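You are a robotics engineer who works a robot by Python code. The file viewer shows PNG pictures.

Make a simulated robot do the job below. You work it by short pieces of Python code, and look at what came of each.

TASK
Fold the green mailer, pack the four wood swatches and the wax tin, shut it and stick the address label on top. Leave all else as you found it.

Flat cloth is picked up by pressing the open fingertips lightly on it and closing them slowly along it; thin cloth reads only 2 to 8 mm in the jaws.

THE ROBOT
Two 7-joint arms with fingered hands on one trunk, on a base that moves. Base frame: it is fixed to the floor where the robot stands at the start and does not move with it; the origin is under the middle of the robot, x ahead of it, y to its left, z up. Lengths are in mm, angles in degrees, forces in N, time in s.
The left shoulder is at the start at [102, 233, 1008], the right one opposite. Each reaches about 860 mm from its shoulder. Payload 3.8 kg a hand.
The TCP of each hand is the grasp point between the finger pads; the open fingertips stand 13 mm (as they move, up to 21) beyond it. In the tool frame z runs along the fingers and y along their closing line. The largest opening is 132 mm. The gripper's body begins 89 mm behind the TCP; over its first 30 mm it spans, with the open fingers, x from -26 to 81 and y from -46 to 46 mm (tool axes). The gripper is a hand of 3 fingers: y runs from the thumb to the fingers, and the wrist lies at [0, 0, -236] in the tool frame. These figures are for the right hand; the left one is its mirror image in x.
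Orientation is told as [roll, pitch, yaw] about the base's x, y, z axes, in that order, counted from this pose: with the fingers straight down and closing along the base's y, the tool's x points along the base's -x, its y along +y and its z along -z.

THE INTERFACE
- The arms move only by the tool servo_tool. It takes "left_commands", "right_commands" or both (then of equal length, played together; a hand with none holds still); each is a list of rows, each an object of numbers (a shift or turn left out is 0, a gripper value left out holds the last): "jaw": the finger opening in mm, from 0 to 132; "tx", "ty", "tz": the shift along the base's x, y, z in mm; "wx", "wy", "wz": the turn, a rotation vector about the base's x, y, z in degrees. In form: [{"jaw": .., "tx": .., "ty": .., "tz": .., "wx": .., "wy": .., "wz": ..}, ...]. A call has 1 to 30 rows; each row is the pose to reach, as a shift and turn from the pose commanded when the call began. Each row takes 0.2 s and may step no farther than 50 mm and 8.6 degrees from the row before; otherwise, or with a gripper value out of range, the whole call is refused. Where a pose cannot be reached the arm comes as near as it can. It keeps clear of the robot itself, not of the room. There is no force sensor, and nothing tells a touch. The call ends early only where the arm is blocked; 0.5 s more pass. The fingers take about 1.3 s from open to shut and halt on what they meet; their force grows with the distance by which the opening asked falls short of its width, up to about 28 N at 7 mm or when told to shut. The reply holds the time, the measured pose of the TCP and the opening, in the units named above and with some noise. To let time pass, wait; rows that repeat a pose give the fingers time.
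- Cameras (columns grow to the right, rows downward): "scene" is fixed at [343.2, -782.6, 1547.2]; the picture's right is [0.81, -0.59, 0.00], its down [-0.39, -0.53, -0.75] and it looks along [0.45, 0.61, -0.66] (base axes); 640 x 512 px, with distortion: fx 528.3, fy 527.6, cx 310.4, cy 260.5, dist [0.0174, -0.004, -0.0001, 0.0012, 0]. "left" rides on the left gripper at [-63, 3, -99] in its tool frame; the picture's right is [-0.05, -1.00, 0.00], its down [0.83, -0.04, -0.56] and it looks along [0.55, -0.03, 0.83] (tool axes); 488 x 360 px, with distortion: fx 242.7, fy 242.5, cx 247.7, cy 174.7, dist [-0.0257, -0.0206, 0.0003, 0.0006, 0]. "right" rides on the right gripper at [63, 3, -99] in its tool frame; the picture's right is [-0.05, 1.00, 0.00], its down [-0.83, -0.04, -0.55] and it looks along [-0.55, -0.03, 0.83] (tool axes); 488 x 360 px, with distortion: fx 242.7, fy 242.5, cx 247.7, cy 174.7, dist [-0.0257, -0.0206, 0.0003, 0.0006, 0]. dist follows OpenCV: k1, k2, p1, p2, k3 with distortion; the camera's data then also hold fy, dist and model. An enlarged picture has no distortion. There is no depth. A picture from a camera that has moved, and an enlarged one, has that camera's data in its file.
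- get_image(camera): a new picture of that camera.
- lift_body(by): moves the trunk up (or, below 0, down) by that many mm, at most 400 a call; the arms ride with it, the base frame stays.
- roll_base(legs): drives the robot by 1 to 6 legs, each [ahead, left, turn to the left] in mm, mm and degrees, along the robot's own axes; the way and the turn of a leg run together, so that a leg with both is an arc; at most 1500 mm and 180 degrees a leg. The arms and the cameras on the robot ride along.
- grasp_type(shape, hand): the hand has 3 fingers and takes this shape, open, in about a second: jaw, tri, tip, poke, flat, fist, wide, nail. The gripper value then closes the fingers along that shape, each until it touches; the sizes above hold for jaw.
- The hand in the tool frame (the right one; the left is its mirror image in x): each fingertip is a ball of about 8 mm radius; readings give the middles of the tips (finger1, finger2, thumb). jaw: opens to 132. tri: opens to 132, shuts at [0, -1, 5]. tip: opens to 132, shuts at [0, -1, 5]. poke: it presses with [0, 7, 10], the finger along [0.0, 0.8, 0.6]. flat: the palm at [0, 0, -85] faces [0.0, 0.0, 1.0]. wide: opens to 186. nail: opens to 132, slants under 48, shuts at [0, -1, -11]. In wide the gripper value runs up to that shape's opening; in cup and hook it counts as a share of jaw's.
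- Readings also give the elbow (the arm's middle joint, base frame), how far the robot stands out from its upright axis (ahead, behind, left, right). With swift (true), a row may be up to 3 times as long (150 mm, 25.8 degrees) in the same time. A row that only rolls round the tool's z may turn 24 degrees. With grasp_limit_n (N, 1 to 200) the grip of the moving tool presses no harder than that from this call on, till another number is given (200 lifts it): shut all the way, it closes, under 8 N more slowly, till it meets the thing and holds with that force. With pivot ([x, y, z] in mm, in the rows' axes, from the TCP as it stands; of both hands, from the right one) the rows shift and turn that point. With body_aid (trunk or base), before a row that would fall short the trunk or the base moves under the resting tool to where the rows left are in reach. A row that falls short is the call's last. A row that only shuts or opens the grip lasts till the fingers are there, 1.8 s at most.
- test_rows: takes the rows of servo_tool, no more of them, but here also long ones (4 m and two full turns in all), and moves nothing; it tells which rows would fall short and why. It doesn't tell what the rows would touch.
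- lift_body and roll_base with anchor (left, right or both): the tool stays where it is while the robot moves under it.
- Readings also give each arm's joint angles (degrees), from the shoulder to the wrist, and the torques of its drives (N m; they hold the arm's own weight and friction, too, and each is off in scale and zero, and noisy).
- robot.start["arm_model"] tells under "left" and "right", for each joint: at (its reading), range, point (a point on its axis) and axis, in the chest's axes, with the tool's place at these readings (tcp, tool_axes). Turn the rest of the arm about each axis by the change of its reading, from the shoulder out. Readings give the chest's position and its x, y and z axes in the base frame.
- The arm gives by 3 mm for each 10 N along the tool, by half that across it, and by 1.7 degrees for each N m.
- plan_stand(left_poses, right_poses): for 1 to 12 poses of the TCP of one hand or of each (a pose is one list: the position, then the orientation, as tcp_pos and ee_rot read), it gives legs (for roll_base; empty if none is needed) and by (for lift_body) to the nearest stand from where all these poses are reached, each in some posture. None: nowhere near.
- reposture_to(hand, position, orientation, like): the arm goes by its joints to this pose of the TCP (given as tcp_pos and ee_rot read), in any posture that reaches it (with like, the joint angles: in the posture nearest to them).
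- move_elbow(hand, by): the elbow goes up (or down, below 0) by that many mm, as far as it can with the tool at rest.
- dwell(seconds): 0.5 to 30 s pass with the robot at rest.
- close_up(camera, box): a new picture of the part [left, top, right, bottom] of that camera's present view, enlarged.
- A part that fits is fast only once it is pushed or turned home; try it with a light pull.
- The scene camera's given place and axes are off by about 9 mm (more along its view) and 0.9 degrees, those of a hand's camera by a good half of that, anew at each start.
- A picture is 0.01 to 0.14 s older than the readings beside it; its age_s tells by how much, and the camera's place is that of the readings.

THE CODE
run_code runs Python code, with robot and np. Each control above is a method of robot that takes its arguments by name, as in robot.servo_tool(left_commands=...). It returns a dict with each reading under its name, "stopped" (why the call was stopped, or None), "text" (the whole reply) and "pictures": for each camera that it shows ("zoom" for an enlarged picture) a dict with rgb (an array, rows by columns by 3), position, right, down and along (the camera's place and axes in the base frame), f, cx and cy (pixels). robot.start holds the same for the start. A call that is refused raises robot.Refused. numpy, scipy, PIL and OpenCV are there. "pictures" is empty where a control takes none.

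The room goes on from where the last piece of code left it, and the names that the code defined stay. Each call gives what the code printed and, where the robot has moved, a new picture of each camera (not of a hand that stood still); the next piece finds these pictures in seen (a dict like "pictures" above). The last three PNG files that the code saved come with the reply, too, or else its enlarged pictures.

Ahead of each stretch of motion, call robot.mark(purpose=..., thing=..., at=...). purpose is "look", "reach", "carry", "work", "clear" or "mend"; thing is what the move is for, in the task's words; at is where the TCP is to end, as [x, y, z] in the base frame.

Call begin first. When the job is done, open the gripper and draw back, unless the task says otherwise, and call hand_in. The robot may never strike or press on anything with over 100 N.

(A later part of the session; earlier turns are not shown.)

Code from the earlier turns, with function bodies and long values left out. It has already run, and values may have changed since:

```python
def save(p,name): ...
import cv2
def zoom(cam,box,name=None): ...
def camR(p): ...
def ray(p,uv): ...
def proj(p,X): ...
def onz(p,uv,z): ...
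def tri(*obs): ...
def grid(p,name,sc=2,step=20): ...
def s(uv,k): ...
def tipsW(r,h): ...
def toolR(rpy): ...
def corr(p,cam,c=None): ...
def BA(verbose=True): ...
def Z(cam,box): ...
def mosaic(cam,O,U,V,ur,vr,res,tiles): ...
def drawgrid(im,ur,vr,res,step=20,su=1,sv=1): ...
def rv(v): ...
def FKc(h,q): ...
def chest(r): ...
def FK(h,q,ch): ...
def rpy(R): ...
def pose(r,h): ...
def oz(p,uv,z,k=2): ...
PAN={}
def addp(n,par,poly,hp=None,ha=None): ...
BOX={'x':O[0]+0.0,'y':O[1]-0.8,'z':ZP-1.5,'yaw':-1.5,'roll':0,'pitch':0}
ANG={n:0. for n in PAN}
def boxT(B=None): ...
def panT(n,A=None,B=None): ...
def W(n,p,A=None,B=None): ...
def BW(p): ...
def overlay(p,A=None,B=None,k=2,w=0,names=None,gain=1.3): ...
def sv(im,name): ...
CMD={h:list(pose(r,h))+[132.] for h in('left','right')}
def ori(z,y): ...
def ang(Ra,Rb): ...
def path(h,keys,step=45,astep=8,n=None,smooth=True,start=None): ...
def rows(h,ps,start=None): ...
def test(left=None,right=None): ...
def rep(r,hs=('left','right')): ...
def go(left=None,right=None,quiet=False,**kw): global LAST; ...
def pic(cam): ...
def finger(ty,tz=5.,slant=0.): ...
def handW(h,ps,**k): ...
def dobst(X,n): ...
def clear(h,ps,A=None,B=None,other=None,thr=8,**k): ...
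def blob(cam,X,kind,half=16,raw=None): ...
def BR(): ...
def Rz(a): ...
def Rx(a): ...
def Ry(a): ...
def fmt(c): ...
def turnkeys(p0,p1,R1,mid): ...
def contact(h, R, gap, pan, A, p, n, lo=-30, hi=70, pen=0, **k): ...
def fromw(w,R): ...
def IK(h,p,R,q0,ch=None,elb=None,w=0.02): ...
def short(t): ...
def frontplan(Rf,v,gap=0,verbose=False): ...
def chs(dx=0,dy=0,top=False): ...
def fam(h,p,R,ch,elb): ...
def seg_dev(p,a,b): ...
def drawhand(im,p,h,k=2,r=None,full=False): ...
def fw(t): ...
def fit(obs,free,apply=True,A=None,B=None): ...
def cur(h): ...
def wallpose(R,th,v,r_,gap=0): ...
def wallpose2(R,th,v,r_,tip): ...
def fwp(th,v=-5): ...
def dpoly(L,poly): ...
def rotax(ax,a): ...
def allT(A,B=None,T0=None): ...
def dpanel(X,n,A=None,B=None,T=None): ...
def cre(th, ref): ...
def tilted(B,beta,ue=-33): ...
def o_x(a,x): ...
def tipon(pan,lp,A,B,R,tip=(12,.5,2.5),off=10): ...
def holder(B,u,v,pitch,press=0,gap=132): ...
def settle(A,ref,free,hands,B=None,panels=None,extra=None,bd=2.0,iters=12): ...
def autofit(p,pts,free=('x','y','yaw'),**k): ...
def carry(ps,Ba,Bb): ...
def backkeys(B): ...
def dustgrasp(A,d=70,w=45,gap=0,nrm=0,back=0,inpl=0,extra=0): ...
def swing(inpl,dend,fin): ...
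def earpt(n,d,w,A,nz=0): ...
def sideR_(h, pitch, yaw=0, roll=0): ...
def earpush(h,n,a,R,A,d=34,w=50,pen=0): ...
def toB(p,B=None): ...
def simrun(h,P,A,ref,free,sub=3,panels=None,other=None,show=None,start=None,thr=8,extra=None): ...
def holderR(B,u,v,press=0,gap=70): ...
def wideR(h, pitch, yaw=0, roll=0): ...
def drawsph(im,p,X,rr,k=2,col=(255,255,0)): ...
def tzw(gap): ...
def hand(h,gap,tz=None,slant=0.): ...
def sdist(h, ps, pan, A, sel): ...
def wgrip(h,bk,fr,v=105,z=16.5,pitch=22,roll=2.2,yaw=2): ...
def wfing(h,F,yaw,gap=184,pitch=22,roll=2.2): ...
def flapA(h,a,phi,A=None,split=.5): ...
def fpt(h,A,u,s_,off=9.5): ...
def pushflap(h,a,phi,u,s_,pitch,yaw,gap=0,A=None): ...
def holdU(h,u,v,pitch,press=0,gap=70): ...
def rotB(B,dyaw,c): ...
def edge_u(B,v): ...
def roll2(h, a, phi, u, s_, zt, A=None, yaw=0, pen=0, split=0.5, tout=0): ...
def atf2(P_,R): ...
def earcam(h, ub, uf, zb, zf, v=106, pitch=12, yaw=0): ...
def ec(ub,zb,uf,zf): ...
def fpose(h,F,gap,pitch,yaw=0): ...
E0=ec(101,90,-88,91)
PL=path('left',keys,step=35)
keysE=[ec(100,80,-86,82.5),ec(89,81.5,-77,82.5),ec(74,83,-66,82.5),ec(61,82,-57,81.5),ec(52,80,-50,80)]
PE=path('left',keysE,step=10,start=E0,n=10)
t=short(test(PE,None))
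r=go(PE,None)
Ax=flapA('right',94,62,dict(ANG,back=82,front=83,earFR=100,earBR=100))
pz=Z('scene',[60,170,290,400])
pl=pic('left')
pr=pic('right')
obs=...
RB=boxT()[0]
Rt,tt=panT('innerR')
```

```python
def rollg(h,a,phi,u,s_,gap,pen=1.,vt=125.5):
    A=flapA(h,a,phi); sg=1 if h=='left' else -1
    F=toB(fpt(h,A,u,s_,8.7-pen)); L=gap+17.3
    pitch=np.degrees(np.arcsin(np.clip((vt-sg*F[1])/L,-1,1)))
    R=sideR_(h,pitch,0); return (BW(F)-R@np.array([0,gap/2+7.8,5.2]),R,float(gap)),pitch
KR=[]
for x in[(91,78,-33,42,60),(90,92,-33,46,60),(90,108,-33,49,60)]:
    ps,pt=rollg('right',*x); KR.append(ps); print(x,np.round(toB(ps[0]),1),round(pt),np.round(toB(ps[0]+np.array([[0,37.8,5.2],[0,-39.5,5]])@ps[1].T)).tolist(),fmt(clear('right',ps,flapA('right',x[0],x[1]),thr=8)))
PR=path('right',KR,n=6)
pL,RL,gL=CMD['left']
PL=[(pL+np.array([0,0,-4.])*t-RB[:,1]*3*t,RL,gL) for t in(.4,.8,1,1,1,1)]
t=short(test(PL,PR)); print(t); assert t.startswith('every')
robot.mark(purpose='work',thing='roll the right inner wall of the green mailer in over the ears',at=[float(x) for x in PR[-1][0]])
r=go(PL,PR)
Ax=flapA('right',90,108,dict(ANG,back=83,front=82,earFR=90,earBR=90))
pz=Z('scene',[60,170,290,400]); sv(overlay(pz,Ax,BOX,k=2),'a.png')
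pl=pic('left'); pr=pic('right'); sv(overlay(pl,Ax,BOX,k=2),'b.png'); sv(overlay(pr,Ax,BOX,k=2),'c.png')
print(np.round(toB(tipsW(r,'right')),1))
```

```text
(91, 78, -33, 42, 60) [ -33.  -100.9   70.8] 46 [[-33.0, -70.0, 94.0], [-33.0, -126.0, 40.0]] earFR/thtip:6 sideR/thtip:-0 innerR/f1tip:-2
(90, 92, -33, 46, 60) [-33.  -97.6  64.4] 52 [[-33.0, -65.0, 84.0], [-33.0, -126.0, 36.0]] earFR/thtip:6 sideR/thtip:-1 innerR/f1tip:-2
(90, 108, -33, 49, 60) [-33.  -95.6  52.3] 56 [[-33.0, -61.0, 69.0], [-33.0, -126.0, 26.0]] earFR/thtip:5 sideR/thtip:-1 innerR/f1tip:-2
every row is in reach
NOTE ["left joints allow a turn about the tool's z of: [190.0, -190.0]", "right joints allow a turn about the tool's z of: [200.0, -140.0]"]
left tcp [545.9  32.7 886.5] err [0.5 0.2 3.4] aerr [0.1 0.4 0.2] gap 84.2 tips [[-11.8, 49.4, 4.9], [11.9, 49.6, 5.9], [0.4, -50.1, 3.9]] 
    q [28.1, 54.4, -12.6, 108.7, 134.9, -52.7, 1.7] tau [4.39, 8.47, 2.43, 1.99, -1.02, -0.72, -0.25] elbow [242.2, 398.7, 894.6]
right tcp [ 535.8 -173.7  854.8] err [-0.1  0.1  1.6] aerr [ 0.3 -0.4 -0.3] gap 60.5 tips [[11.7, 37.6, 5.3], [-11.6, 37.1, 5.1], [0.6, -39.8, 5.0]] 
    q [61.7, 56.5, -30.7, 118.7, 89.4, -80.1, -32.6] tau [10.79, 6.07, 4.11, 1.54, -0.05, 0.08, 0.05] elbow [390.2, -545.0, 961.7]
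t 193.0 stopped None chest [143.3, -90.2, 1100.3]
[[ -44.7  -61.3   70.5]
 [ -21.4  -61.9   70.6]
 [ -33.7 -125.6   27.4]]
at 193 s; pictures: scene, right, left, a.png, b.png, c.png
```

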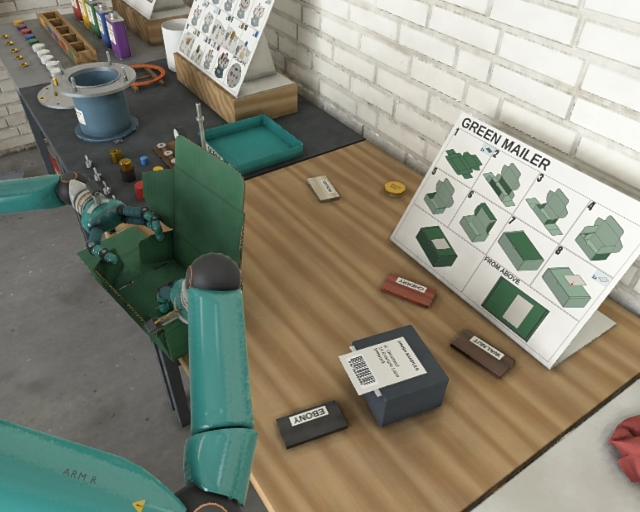

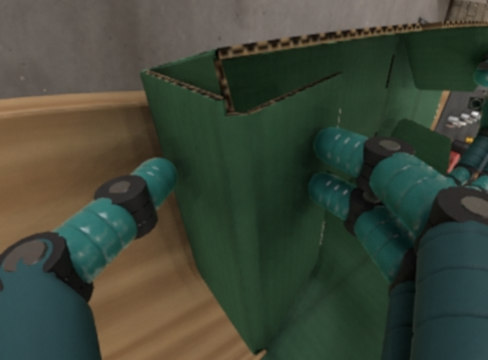

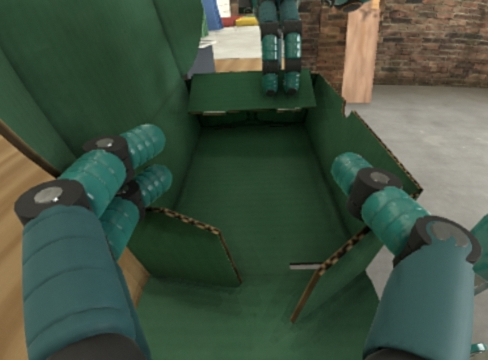

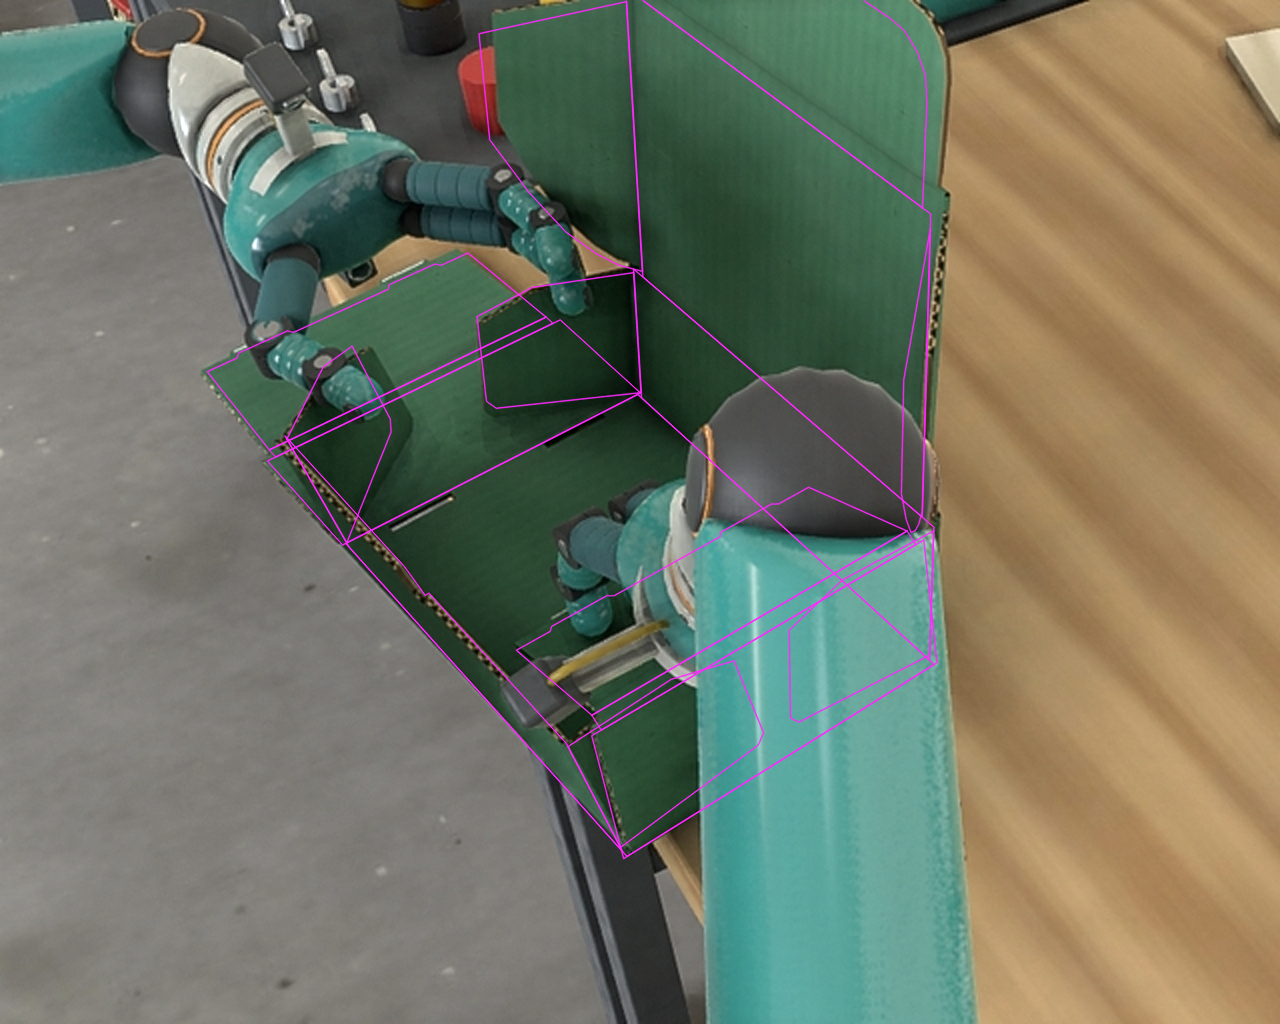

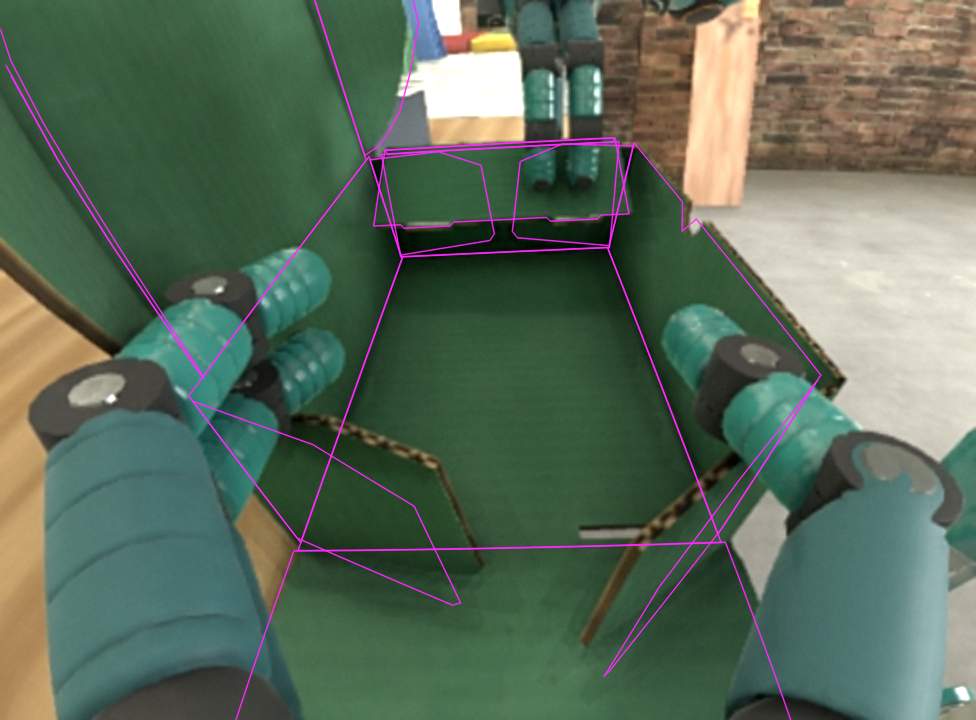

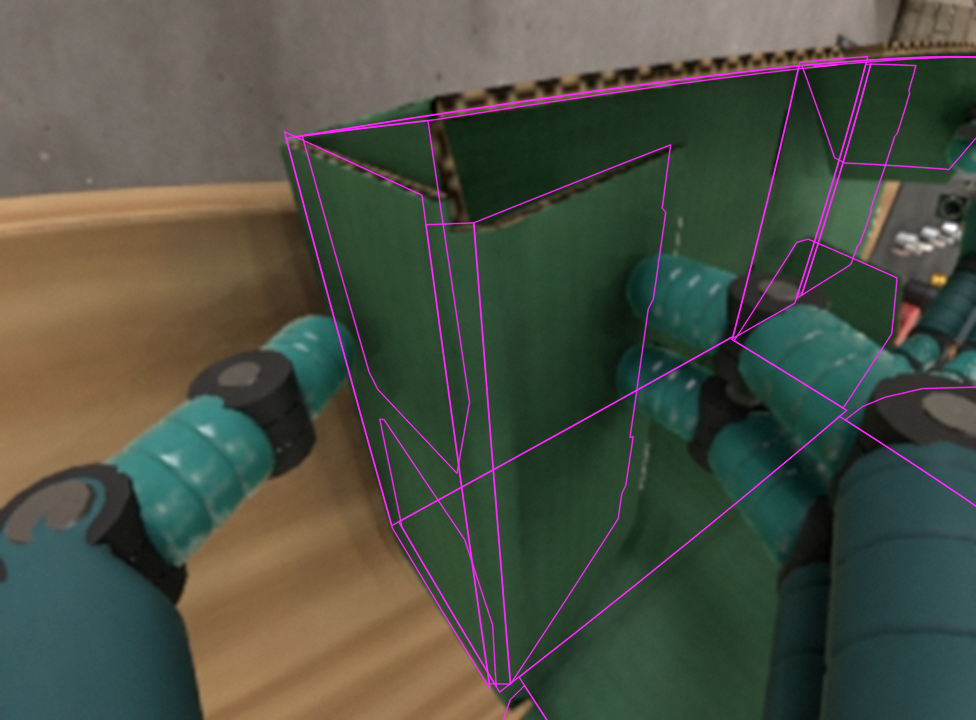

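```python
def fT(h,F,T,u=-33,gap=None):
    sg=1 if h=='left' else -1
    F=np.array([u,sg*F[0],F[1]]); T=np.array([u,sg*T[0],T[1]]); d=F-T
    pitch=np.degrees(np.arctan2(-sg*d[1],d[2])); R=sideR_(h,pitch,0)
    return (BW((F+T)/2)-R[:,2]*5,R,float(np.linalg.norm(d)-17 if gap is None else gap))
KR=[fT('right',(63,57),(125.5,27)),fT('right',(69,43),(125.5,26)),fT('right',(82,30),(125.5,24.5)),fT('right',(93,25),(125,24)),fT('right',(99.5,24),(125,24),gap=6)]
PR=path('right',KR,n=9)
for q in PR: print(np.round(toB(q[0]),1),round(q[2]),np.round(toB(q[0]+np.array([[0,q[2]/2+8,5.2],[0,-q[2]/2-9,5]])@q[1].T)).tolist(),fmt([c for c in clear('right',q,dict(ANG,back=84,front=84),thr=10) if c[0] not in('sideR','innerR','stripR','earFR')]))
PR.append((PR[-1][0],PR[-1][1],0.))
t=short(test(None,PR)); print(t); assert t.startswith('every')
robot.mark(purpose='work',thing='press the right inner wall of the green mailer out against the ears so its tabs drop in',at=[float(x) for x in PR[-1][0]])
r=go(None,PR); rep(r,['left'])
Ax=flapA('right',90,180,dict(ANG,back=85,front=84,earFR=90,earBR=90))
pl=pic('left'); pr=pic('right'); sv(overlay(pr,Ax,BOX,k=2),'c.png')
pzl=Z('left',[170,55,330,150]); sv(overlay(pzl,Ax,BOX,k=2,names=[]),'b.png')
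print(np.round(toB(tipsW(r,'right')),1))
```

```text
[-33.  -95.8  49.6] 56 [[-33.0, -62.0, 63.0], [-33.0, -126.0, 27.0]] 
[-33.  -96.4  46.8] 53 [[-33.0, -63.0, 57.0], [-33.0, -126.0, 27.0]] 
[-33.  -97.1  43.7] 48 [[-33.0, -65.0, 51.0], [-33.0, -126.0, 27.0]] 
[-33.  -98.2  40.5] 44 [[-33.0, -68.0, 45.0], [-33.0, -126.0, 26.0]] 
[-33.  -99.7  37.4] 38 [[-33.0, -72.0, 39.0], [-33.0, -126.0, 26.0]] 
[ -33.  -102.    34.4] 32 [[-33.0, -77.0, 34.0], [-33.0, -126.0, 25.0]] 
[ -33.  -104.8   31.9] 26 [[-33.0, -83.0, 29.0], [-33.0, -126.0, 24.0]] 
[ -33.  -108.2   29.8] 17 [[-33.0, -91.0, 25.0], [-33.0, -126.0, 24.0]] 
[ -33.  -112.2   29. ] 6 [[-33.0, -101.0, 24.0], [-33.0, -124.0, 24.0]] 
every row is in reach
NOTE ["right joints allow a turn about the tool's z of: [190.0, -160.0]"]
right tcp [ 536.7 -183.9  841.1] err [-0.9  6.5 11.2] aerr [ 2.3 -0.6  0.2] gap 47.8 tips [[12.6, 34.7, 4.2], [-11.5, 35.5, 4.0], [-0.3, -27.5, 4.3]] 
    q [84.4, 49.8, -52.9, 117.4, 78.9, -100.3, -14.8] tau [4.24, 8.54, -2.36, -1.81, -0.97, -3.02, 0.01] elbow [464.0, -478.0, 1018.1]
t 200.1 stopped None chest [143.2, -89.0, 1099.2]
left tcp [544.7  34.6 887. ] err [-0.7  2.1  3.9] aerr [0.1 0.6 0.1] gap 86.1 tips [[-12.3, 51.0, 5.4], [12.4, 51.0, 6.2], [-0.3, -51.6, 5.3]] 
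    q [28.2, 54.5, -12.6, 108.7, 135.0, -52.8, 2.1] tau [4.35, 7.62, 2.86, 2.81, -0.76, -0.49, -0.33] elbow [246.1, 397.9, 895.2]
t 200.1 stopped None chest [143.2, -89.0, 1099.2]
[[ -45.9  -70.9   37.2]
 [ -21.8  -70.    37.7]
 [ -32.8 -133.    34.9]]
at 201 s; pictures: scene, right, c.png, b.png
```

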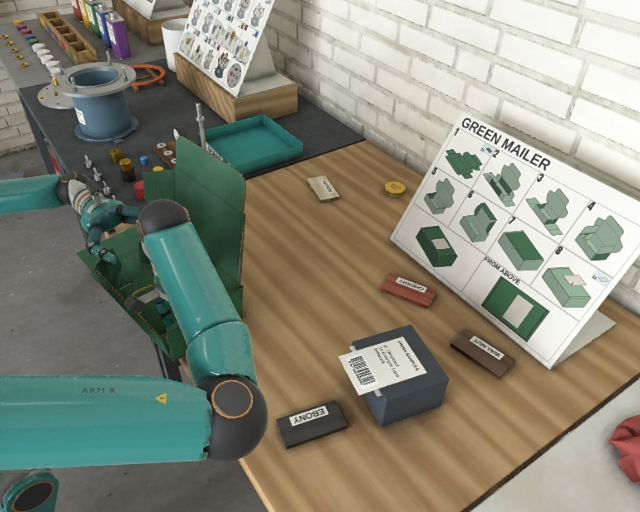

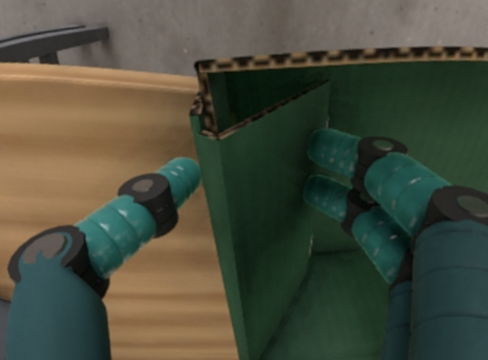

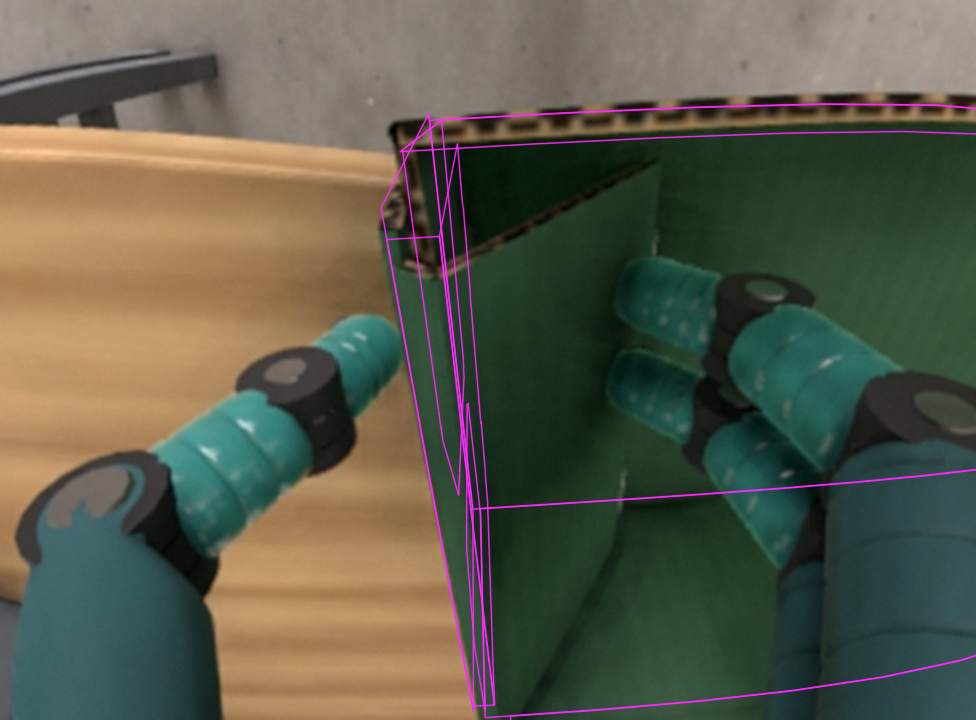

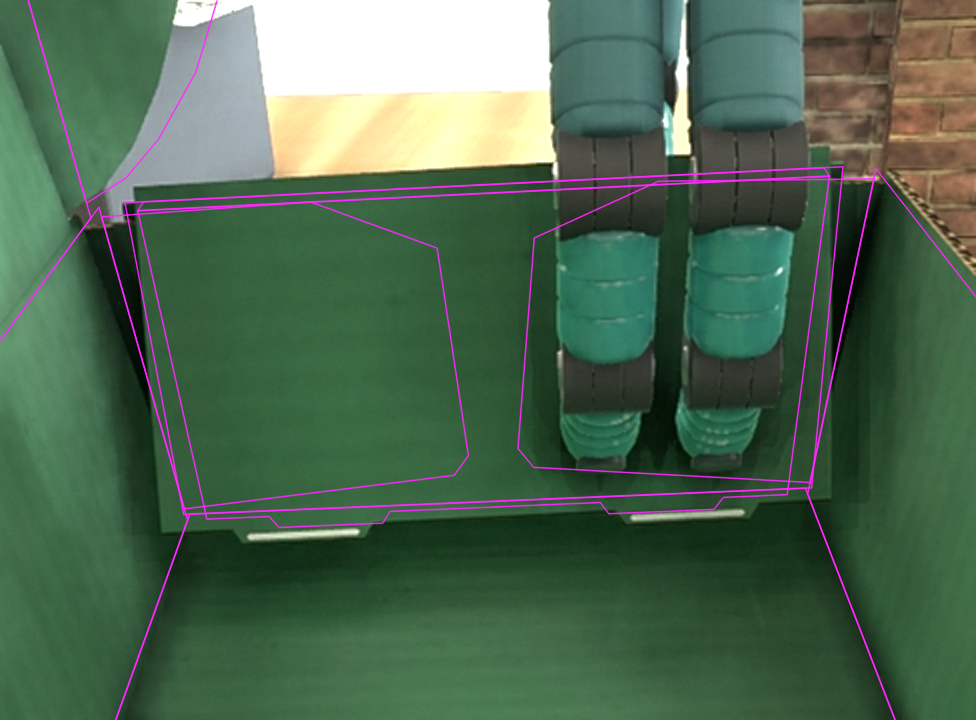

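```python
pzr=Z('right',[170,45,270,160]); sv(cv2.resize(np.clip(pzr['rgb'].astype(float)*1.5,0,255).astype(np.uint8),None,fx=2,fy=2,interpolation=cv2.INTER_CUBIC),'a.png')
obs=[('sideR',[-76,-188.5,0],pr,s((390,228),2)),('innerR',[-69,-266.3,0],pr,s((660,160),2)),('innerR',[-72,-195,0],pr,s((438,273),2)),('front',[-148,-112.3,0],pr,s((396,130),2)),
('innerR',(39.5,-267.8,-2),pr,s((623,486),2)),('innerR',(39.5,-267.8,-2),pzl,s((303,536),2)),('innerR',(-39.5,-267.8,-2),pzl,s((687,515),2)),('innerR',[69,-266.3,0],pzl,s((162,532),2)),('innerR',[-69,-266.3,0],pzl,s((831,498),2)),
('innerR',[72,-195,0],pzl,s((135,192),2)),('innerR',[-72,-195,0],pzl,s((828,153),2)),('back',[148,-112.3,0],pzl,s((82,222),2)),('front',[-148,-112.3,0],pzl,s((884,178),2)),('base',(-39.5,108.8,1.5),pl,s((621,527),2))]
a,b=fit(obs[:-1],['x','y','back','front','sideR','stripR','innerR'],A=flapA('right',90,140,Ax),apply=False)
sv(overlay(pr,a,b,k=2),'c.png')
ps_=Z('scene',[60,170,290,400]); sv(overlay(ps_,a,b,k=2),'b.png')
```

```text
{'x': 559.3, 'y': -75.0, 'back': 82.3, 'front': 82.2, 'sideR': 90.7, 'stripR': 52.5, 'innerR': 87.9} res mm [2.3 1.6 2.7 0.5 0.4 1.7 0.6 1.1 1.1 0.6 0.6 2.6 1.7]
at 204 s; pictures: a.png, c.png, b.png
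```

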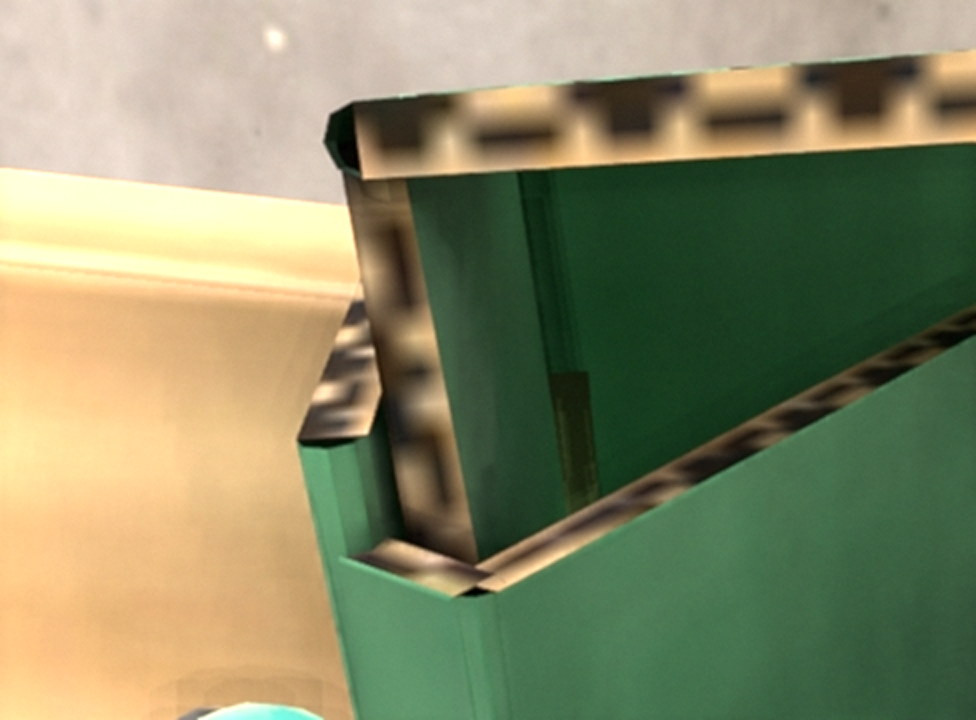

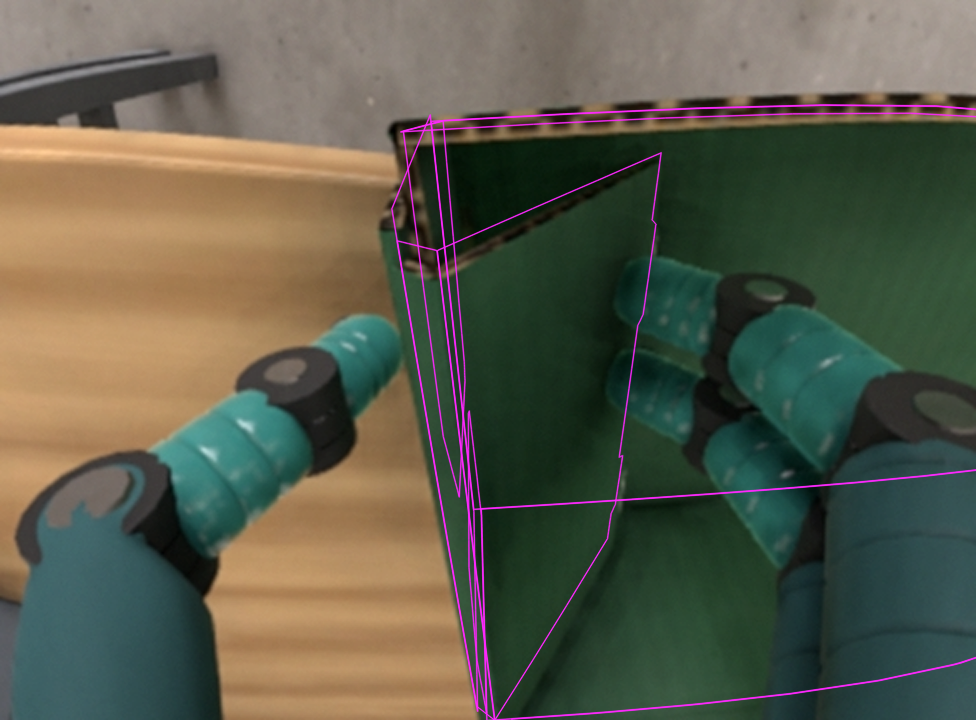

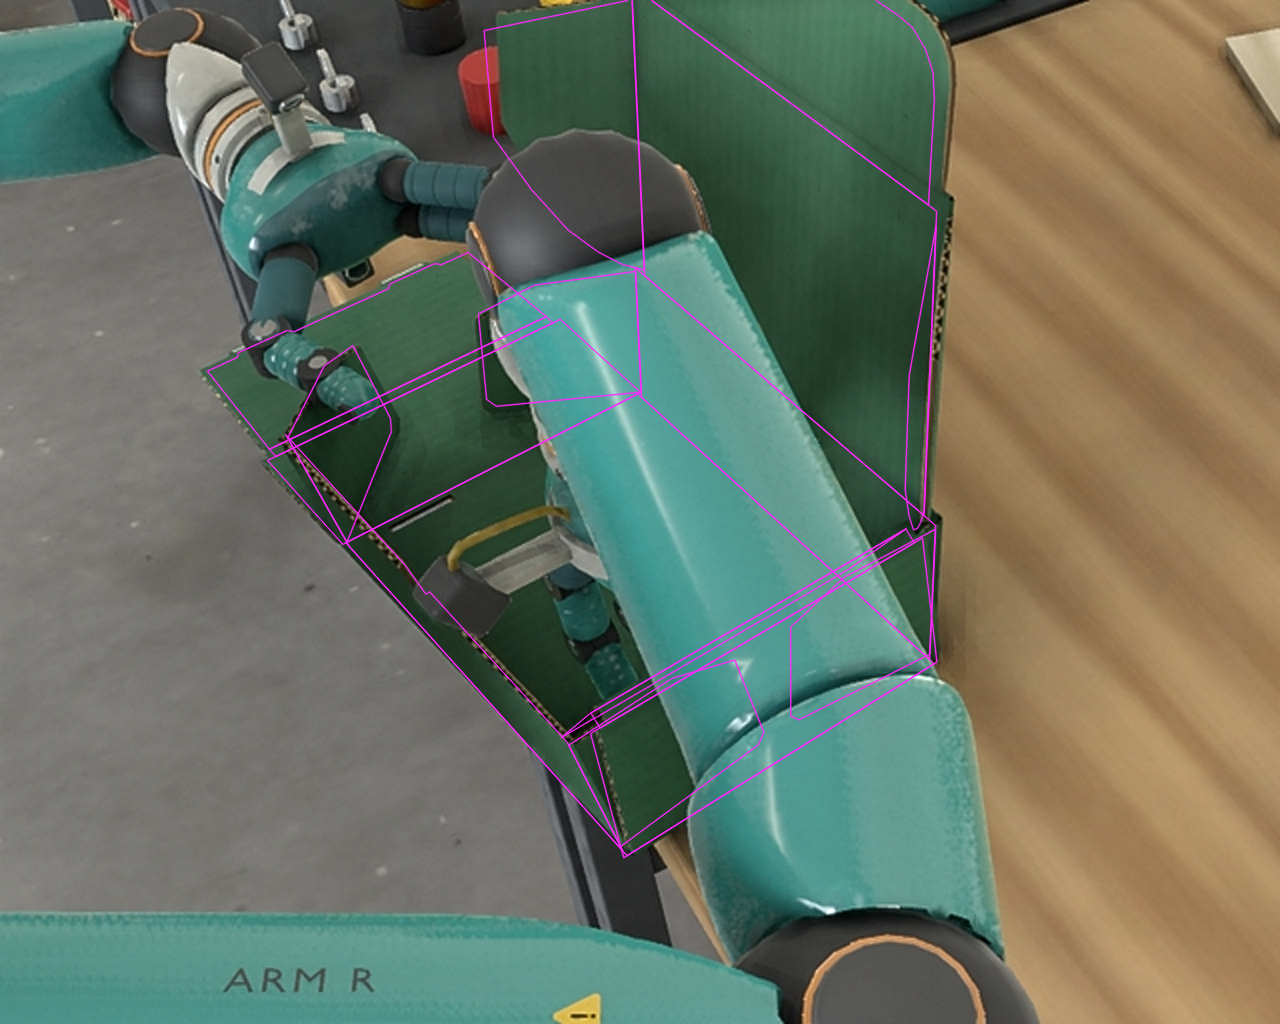

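```python
BOX.update(b); ANG.update(a); RB=boxT()[0]
kb=fT('right',(65.5,48),(126,30))
print(np.round(toB(kb[0]),1),kb[2],np.round(rpy(kb[1]),1),np.round(rpy(CMD['right'][1]),1))
PR=path('right',[kb],n=3); PR=[(q[0],q[1],kb[2]) for q in PR]
pL,RL,gL=CMD['left']; print(np.round(toB(pL),1),gL)
kl=earcam('left',43,-41,74.5,74.5,v=104,pitch=3); print(np.round(toB(kl[0]),1),kl[2])
PL=[(pL,RL,gL)]*3+path('left',[kl],n=4)
PR=PR+[PR[-1]]*4
t=short(test(PL,PR)); print(t); assert t.startswith('every')
robot.mark(purpose='mend',thing='ease the right inner wall and bring the front and back walls of the green mailer fully upright',at=[float(x) for x in PL[-1][0]])
r=go(PL,PR)
Ax=flapA('right',90,132,dict(ANG,back=88,front=88,earFR=90,earBR=90))
pl=pic('left'); pr=pic('right'); sv(overlay(pr,Ax,BOX,k=2),'c.png'); sv(overlay(pl,Ax,BOX,k=2),'b.png')
pz=Z('scene',[60,170,290,400]); sv(overlay(pz,Ax,BOX,k=2),'a.png')
print(np.round(toB(tipsW(r,'right')),1),np.round(toB(tipsW(r,'left')),1))
```

```text
[-33.  -97.2  43.8] 46.120915709454025 [16.6  0.   5.8] [0.  0.  5.8]
[ -2.9 108.3  82.2] 85.29360504759423
[  0.1 109.   80.7] 67.14081081854464
every row is in reach
NOTE ["left joints allow a turn about the tool's z of: [190.0, -190.0]", "right joints allow a turn about the tool's z of: [200.0, -150.0]"]
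left tcp [548.9  34.8 885.2] err [0.5 1.4 3.6] aerr [ 0.1 -0.  -0.1] gap 66.1 tips [[-12.6, 41.3, 5.1], [11.5, 41.4, 4.7], [0.3, -42.4, 3.9]] 
    q [29.4, 53.8, -12.5, 106.8, 135.0, -55.2, -0.2] tau [4.68, 7.88, 1.41, 2.42, -1.03, -0.56, -0.15] elbow [251.5, 395.5, 892.0]
right tcp [ 536.4 -174.6  847.3] err [0.1 0.4 2.6] aerr [0.  0.  0.1] gap 45.8 tips [[11.6, 30.7, 4.5], [-11.5, 32.2, 4.4], [0.0, -31.6, 4.8]] 
    q [76.7, 54.8, -45.0, 118.8, 83.7, -89.6, -21.0] tau [12.13, 4.8, 5.9, 0.93, 0.06, 0.49, -0.04] elbow [433.0, -510.4, 1003.5]
t 208.2 stopped None chest [144.4, -91.2, 1101.8]
[[ -44.5  -66.1   50.9]
 [ -21.4  -64.6   51.4]
 [ -32.8 -125.7   32.8]] [[ 39.9 104.4 102.4]
 [ 43.4 106.1  78.6]
 [-41.1 106.5  77.7]]
at 208 s; pictures: scene, right, left, c.png, b.png, a.png
```

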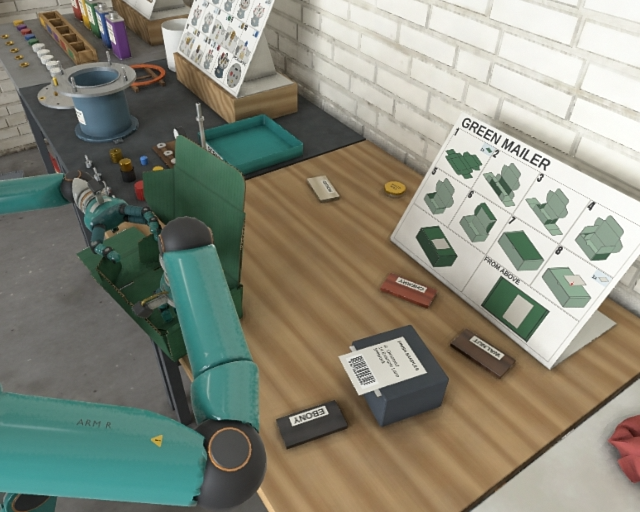

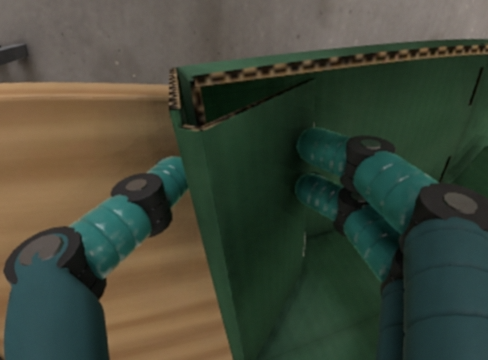

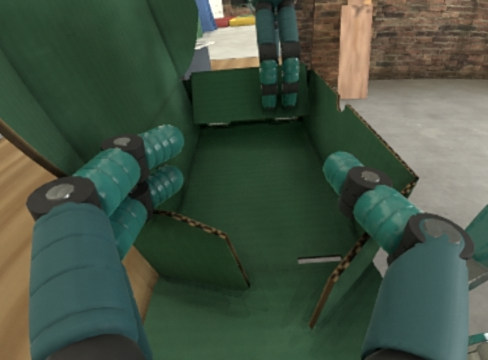

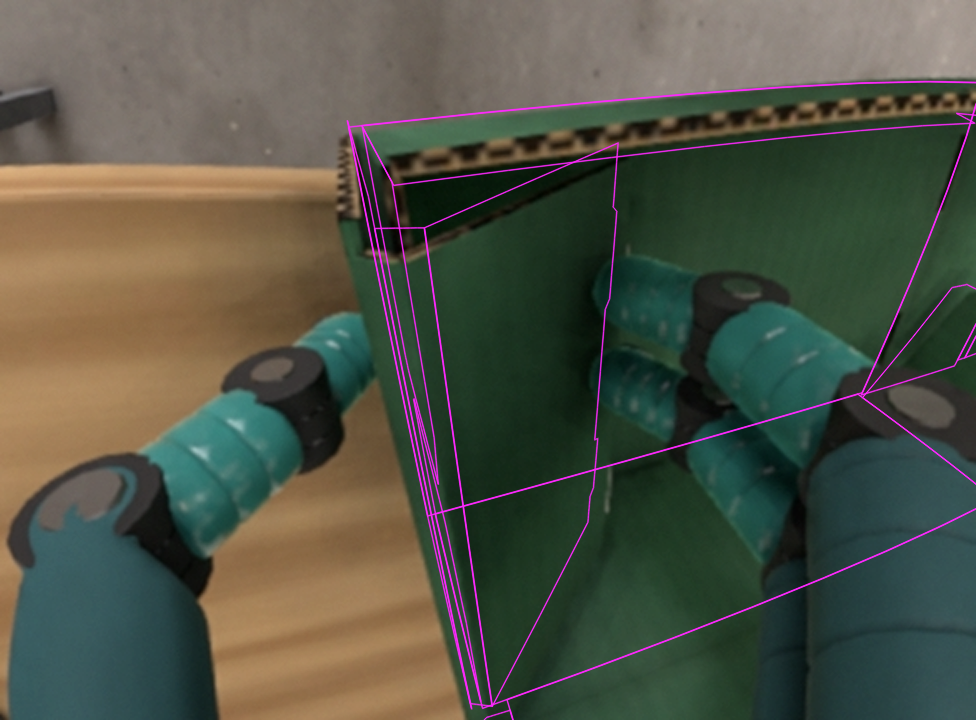

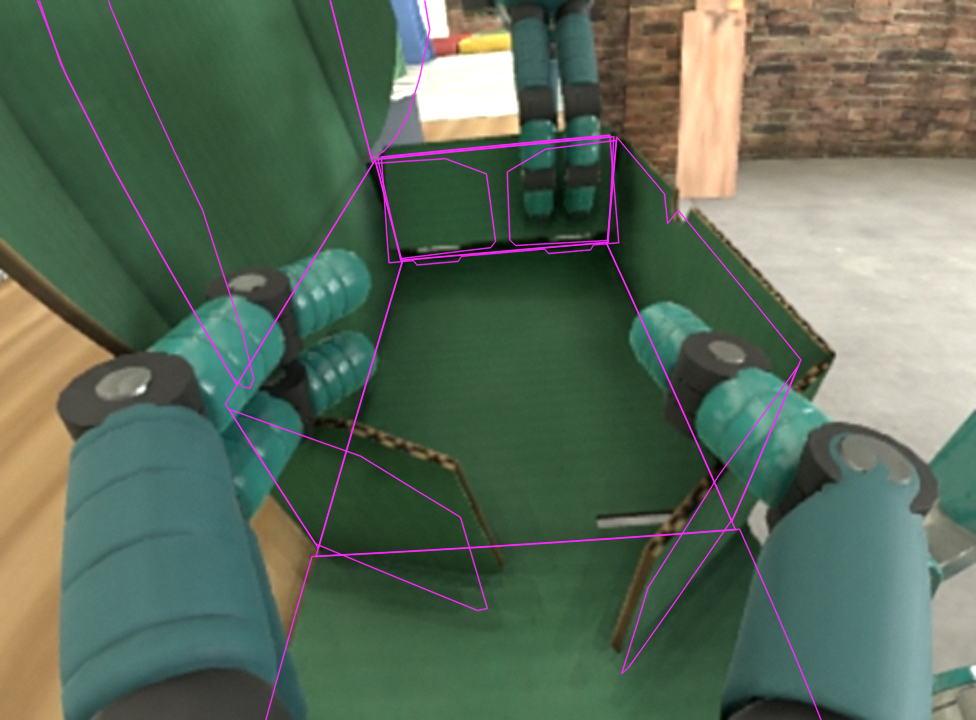

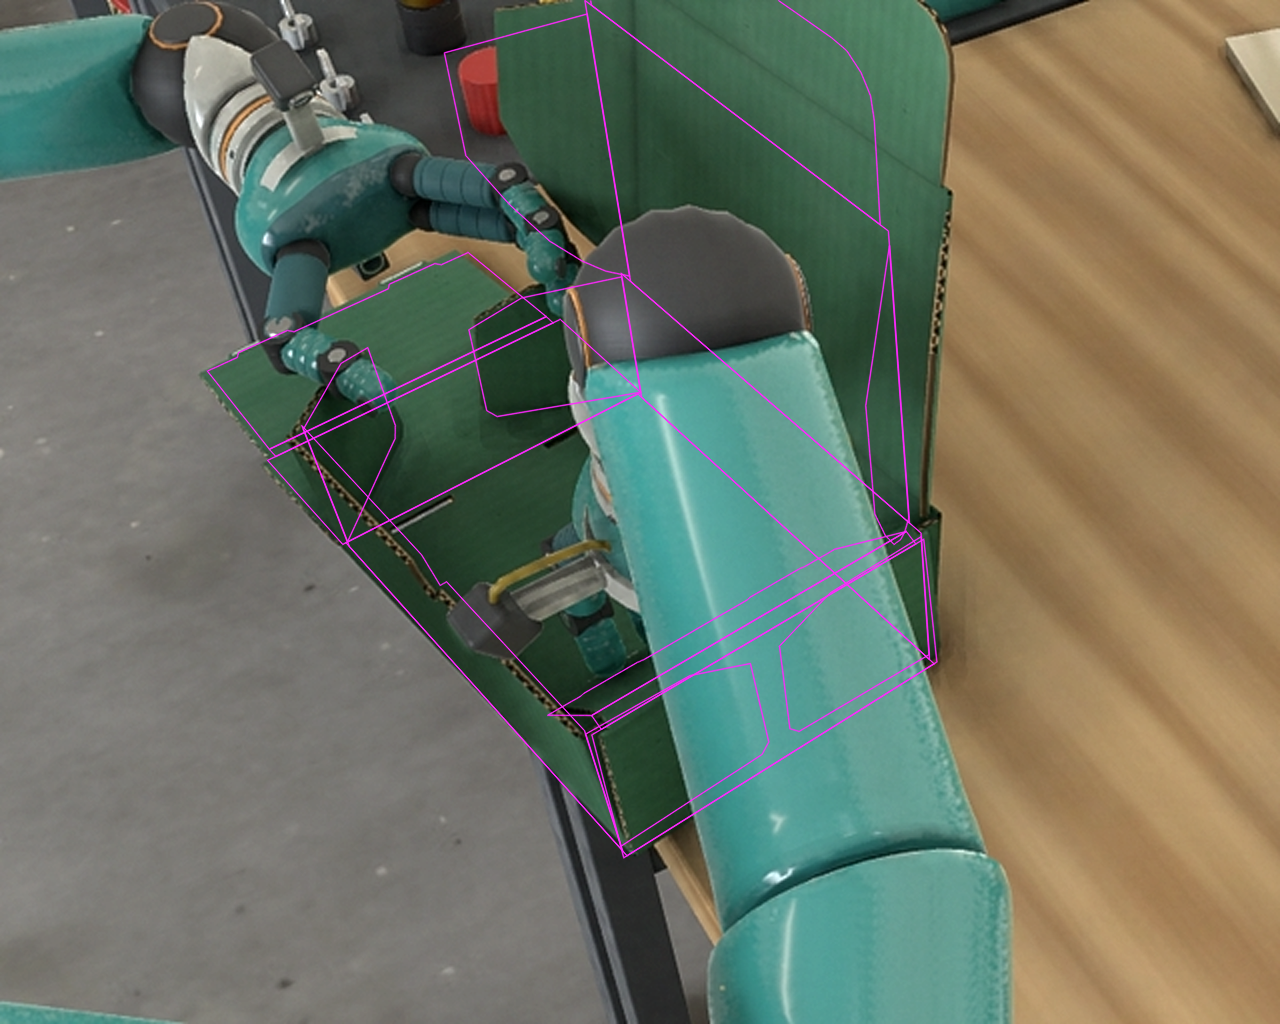

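```python
def big(p,k=2,g=1.5): return cv2.resize(np.clip(p['rgb'].astype(float)*g,0,255).astype(np.uint8),None,fx=k,fy=k,interpolation=cv2.INTER_CUBIC)
p1=Z('scene',[205,235,265,295]); sv(big(p1),'a.png')
p2=Z('left',[160,50,240,110]); sv(big(p2),'b.png')
p3=Z('right',[190,280,300,360]); sv(big(p3,g=2),'c.png')
obs=[('sideR',[-76,-188.5,0],pr,s((347,217),2)),('innerR',[-69,-266.3,0],pr,s((628,158),2)),('innerR',[-72,-195,0],pr,s((402,258),2)),('front',[-148,-112.3,0],pr,s((392,166),2)),('sideR',[-76,-115.5,0],pr,s((345,137),2)),
('innerR',(39.5,-267.8,-2),pr,s((608,490),2)),('innerR',(39.5,-267.8,-2),pl,s((438,248),2)),('innerR',(-39.5,-267.8,-2),pl,s((574,237),2)),
('back',[148,-112.3,0],pz,s((939,514),2)),('front',[-148,112.3,0],pz,s((293,436),2)),('lid',[293.5,-104.5,0],pz,s((951,190),2)),('base',(-39.5,108.8,1.5),pz,s((422,515),2)),('base',(-39.5,108.8,1.5),pl,s((641,519),2)),('innerL',[-69,266.3,0],pz,s((201,373),2)),
('earBL',[130,182,0],pl,s((457,463),2)),('earBL',[82,182,0],pl,s((499,563),2)),('earFL',[-82,182,0],pl,s((618,645),2)),('earFL',[-130,182,0],pl,s((652,548),2)),('dustL',[264,168,0],pz,s((497,12),2))]
a,b=fit(obs,['x','y','yaw','back','front','lid','sideR','stripR','innerR','earBL','earFL','dustL'],A=Ax,apply=False)
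print(fmt(clear('left',cur('left'),a,b,thr=6)))
X=W('dustR',PAN['dustR'][1],a,b); print(np.round(toB(X,b)).tolist())
```

```text
{'x': 559.5, 'y': -74.2, 'yaw': 7.0, 'back': 81.4, 'front': 84.2, 'lid': -1.4, 'sideR': 88.4, 'stripR': 35.8, 'innerR': 93.3, 'earBL': 75.1, 'earFL': 52.4, 'dustL': 34.6} res mm [0.6 0.6 1.4 1.1 1.3 1.8 3.5 4.3 1.5 2.5 3.4 1.2 1.9 2.3 0.6 0.4 1.4 1.  0.3]
earFL/th.5:-2 earBL/f2.2:-4 dustL/f1.6:3
[[86.0, -105.0, 76.0], [79.0, -112.0, 79.0], [73.0, -119.0, 85.0], [66.0, -128.0, 96.0], [59.0, -139.0, 117.0], [52.0, -149.0, 144.0], [62.0, -149.0, 195.0], [110.0, -105.0, 210.0]]
at 208 s; pictures: a.png, b.png, c.png
```

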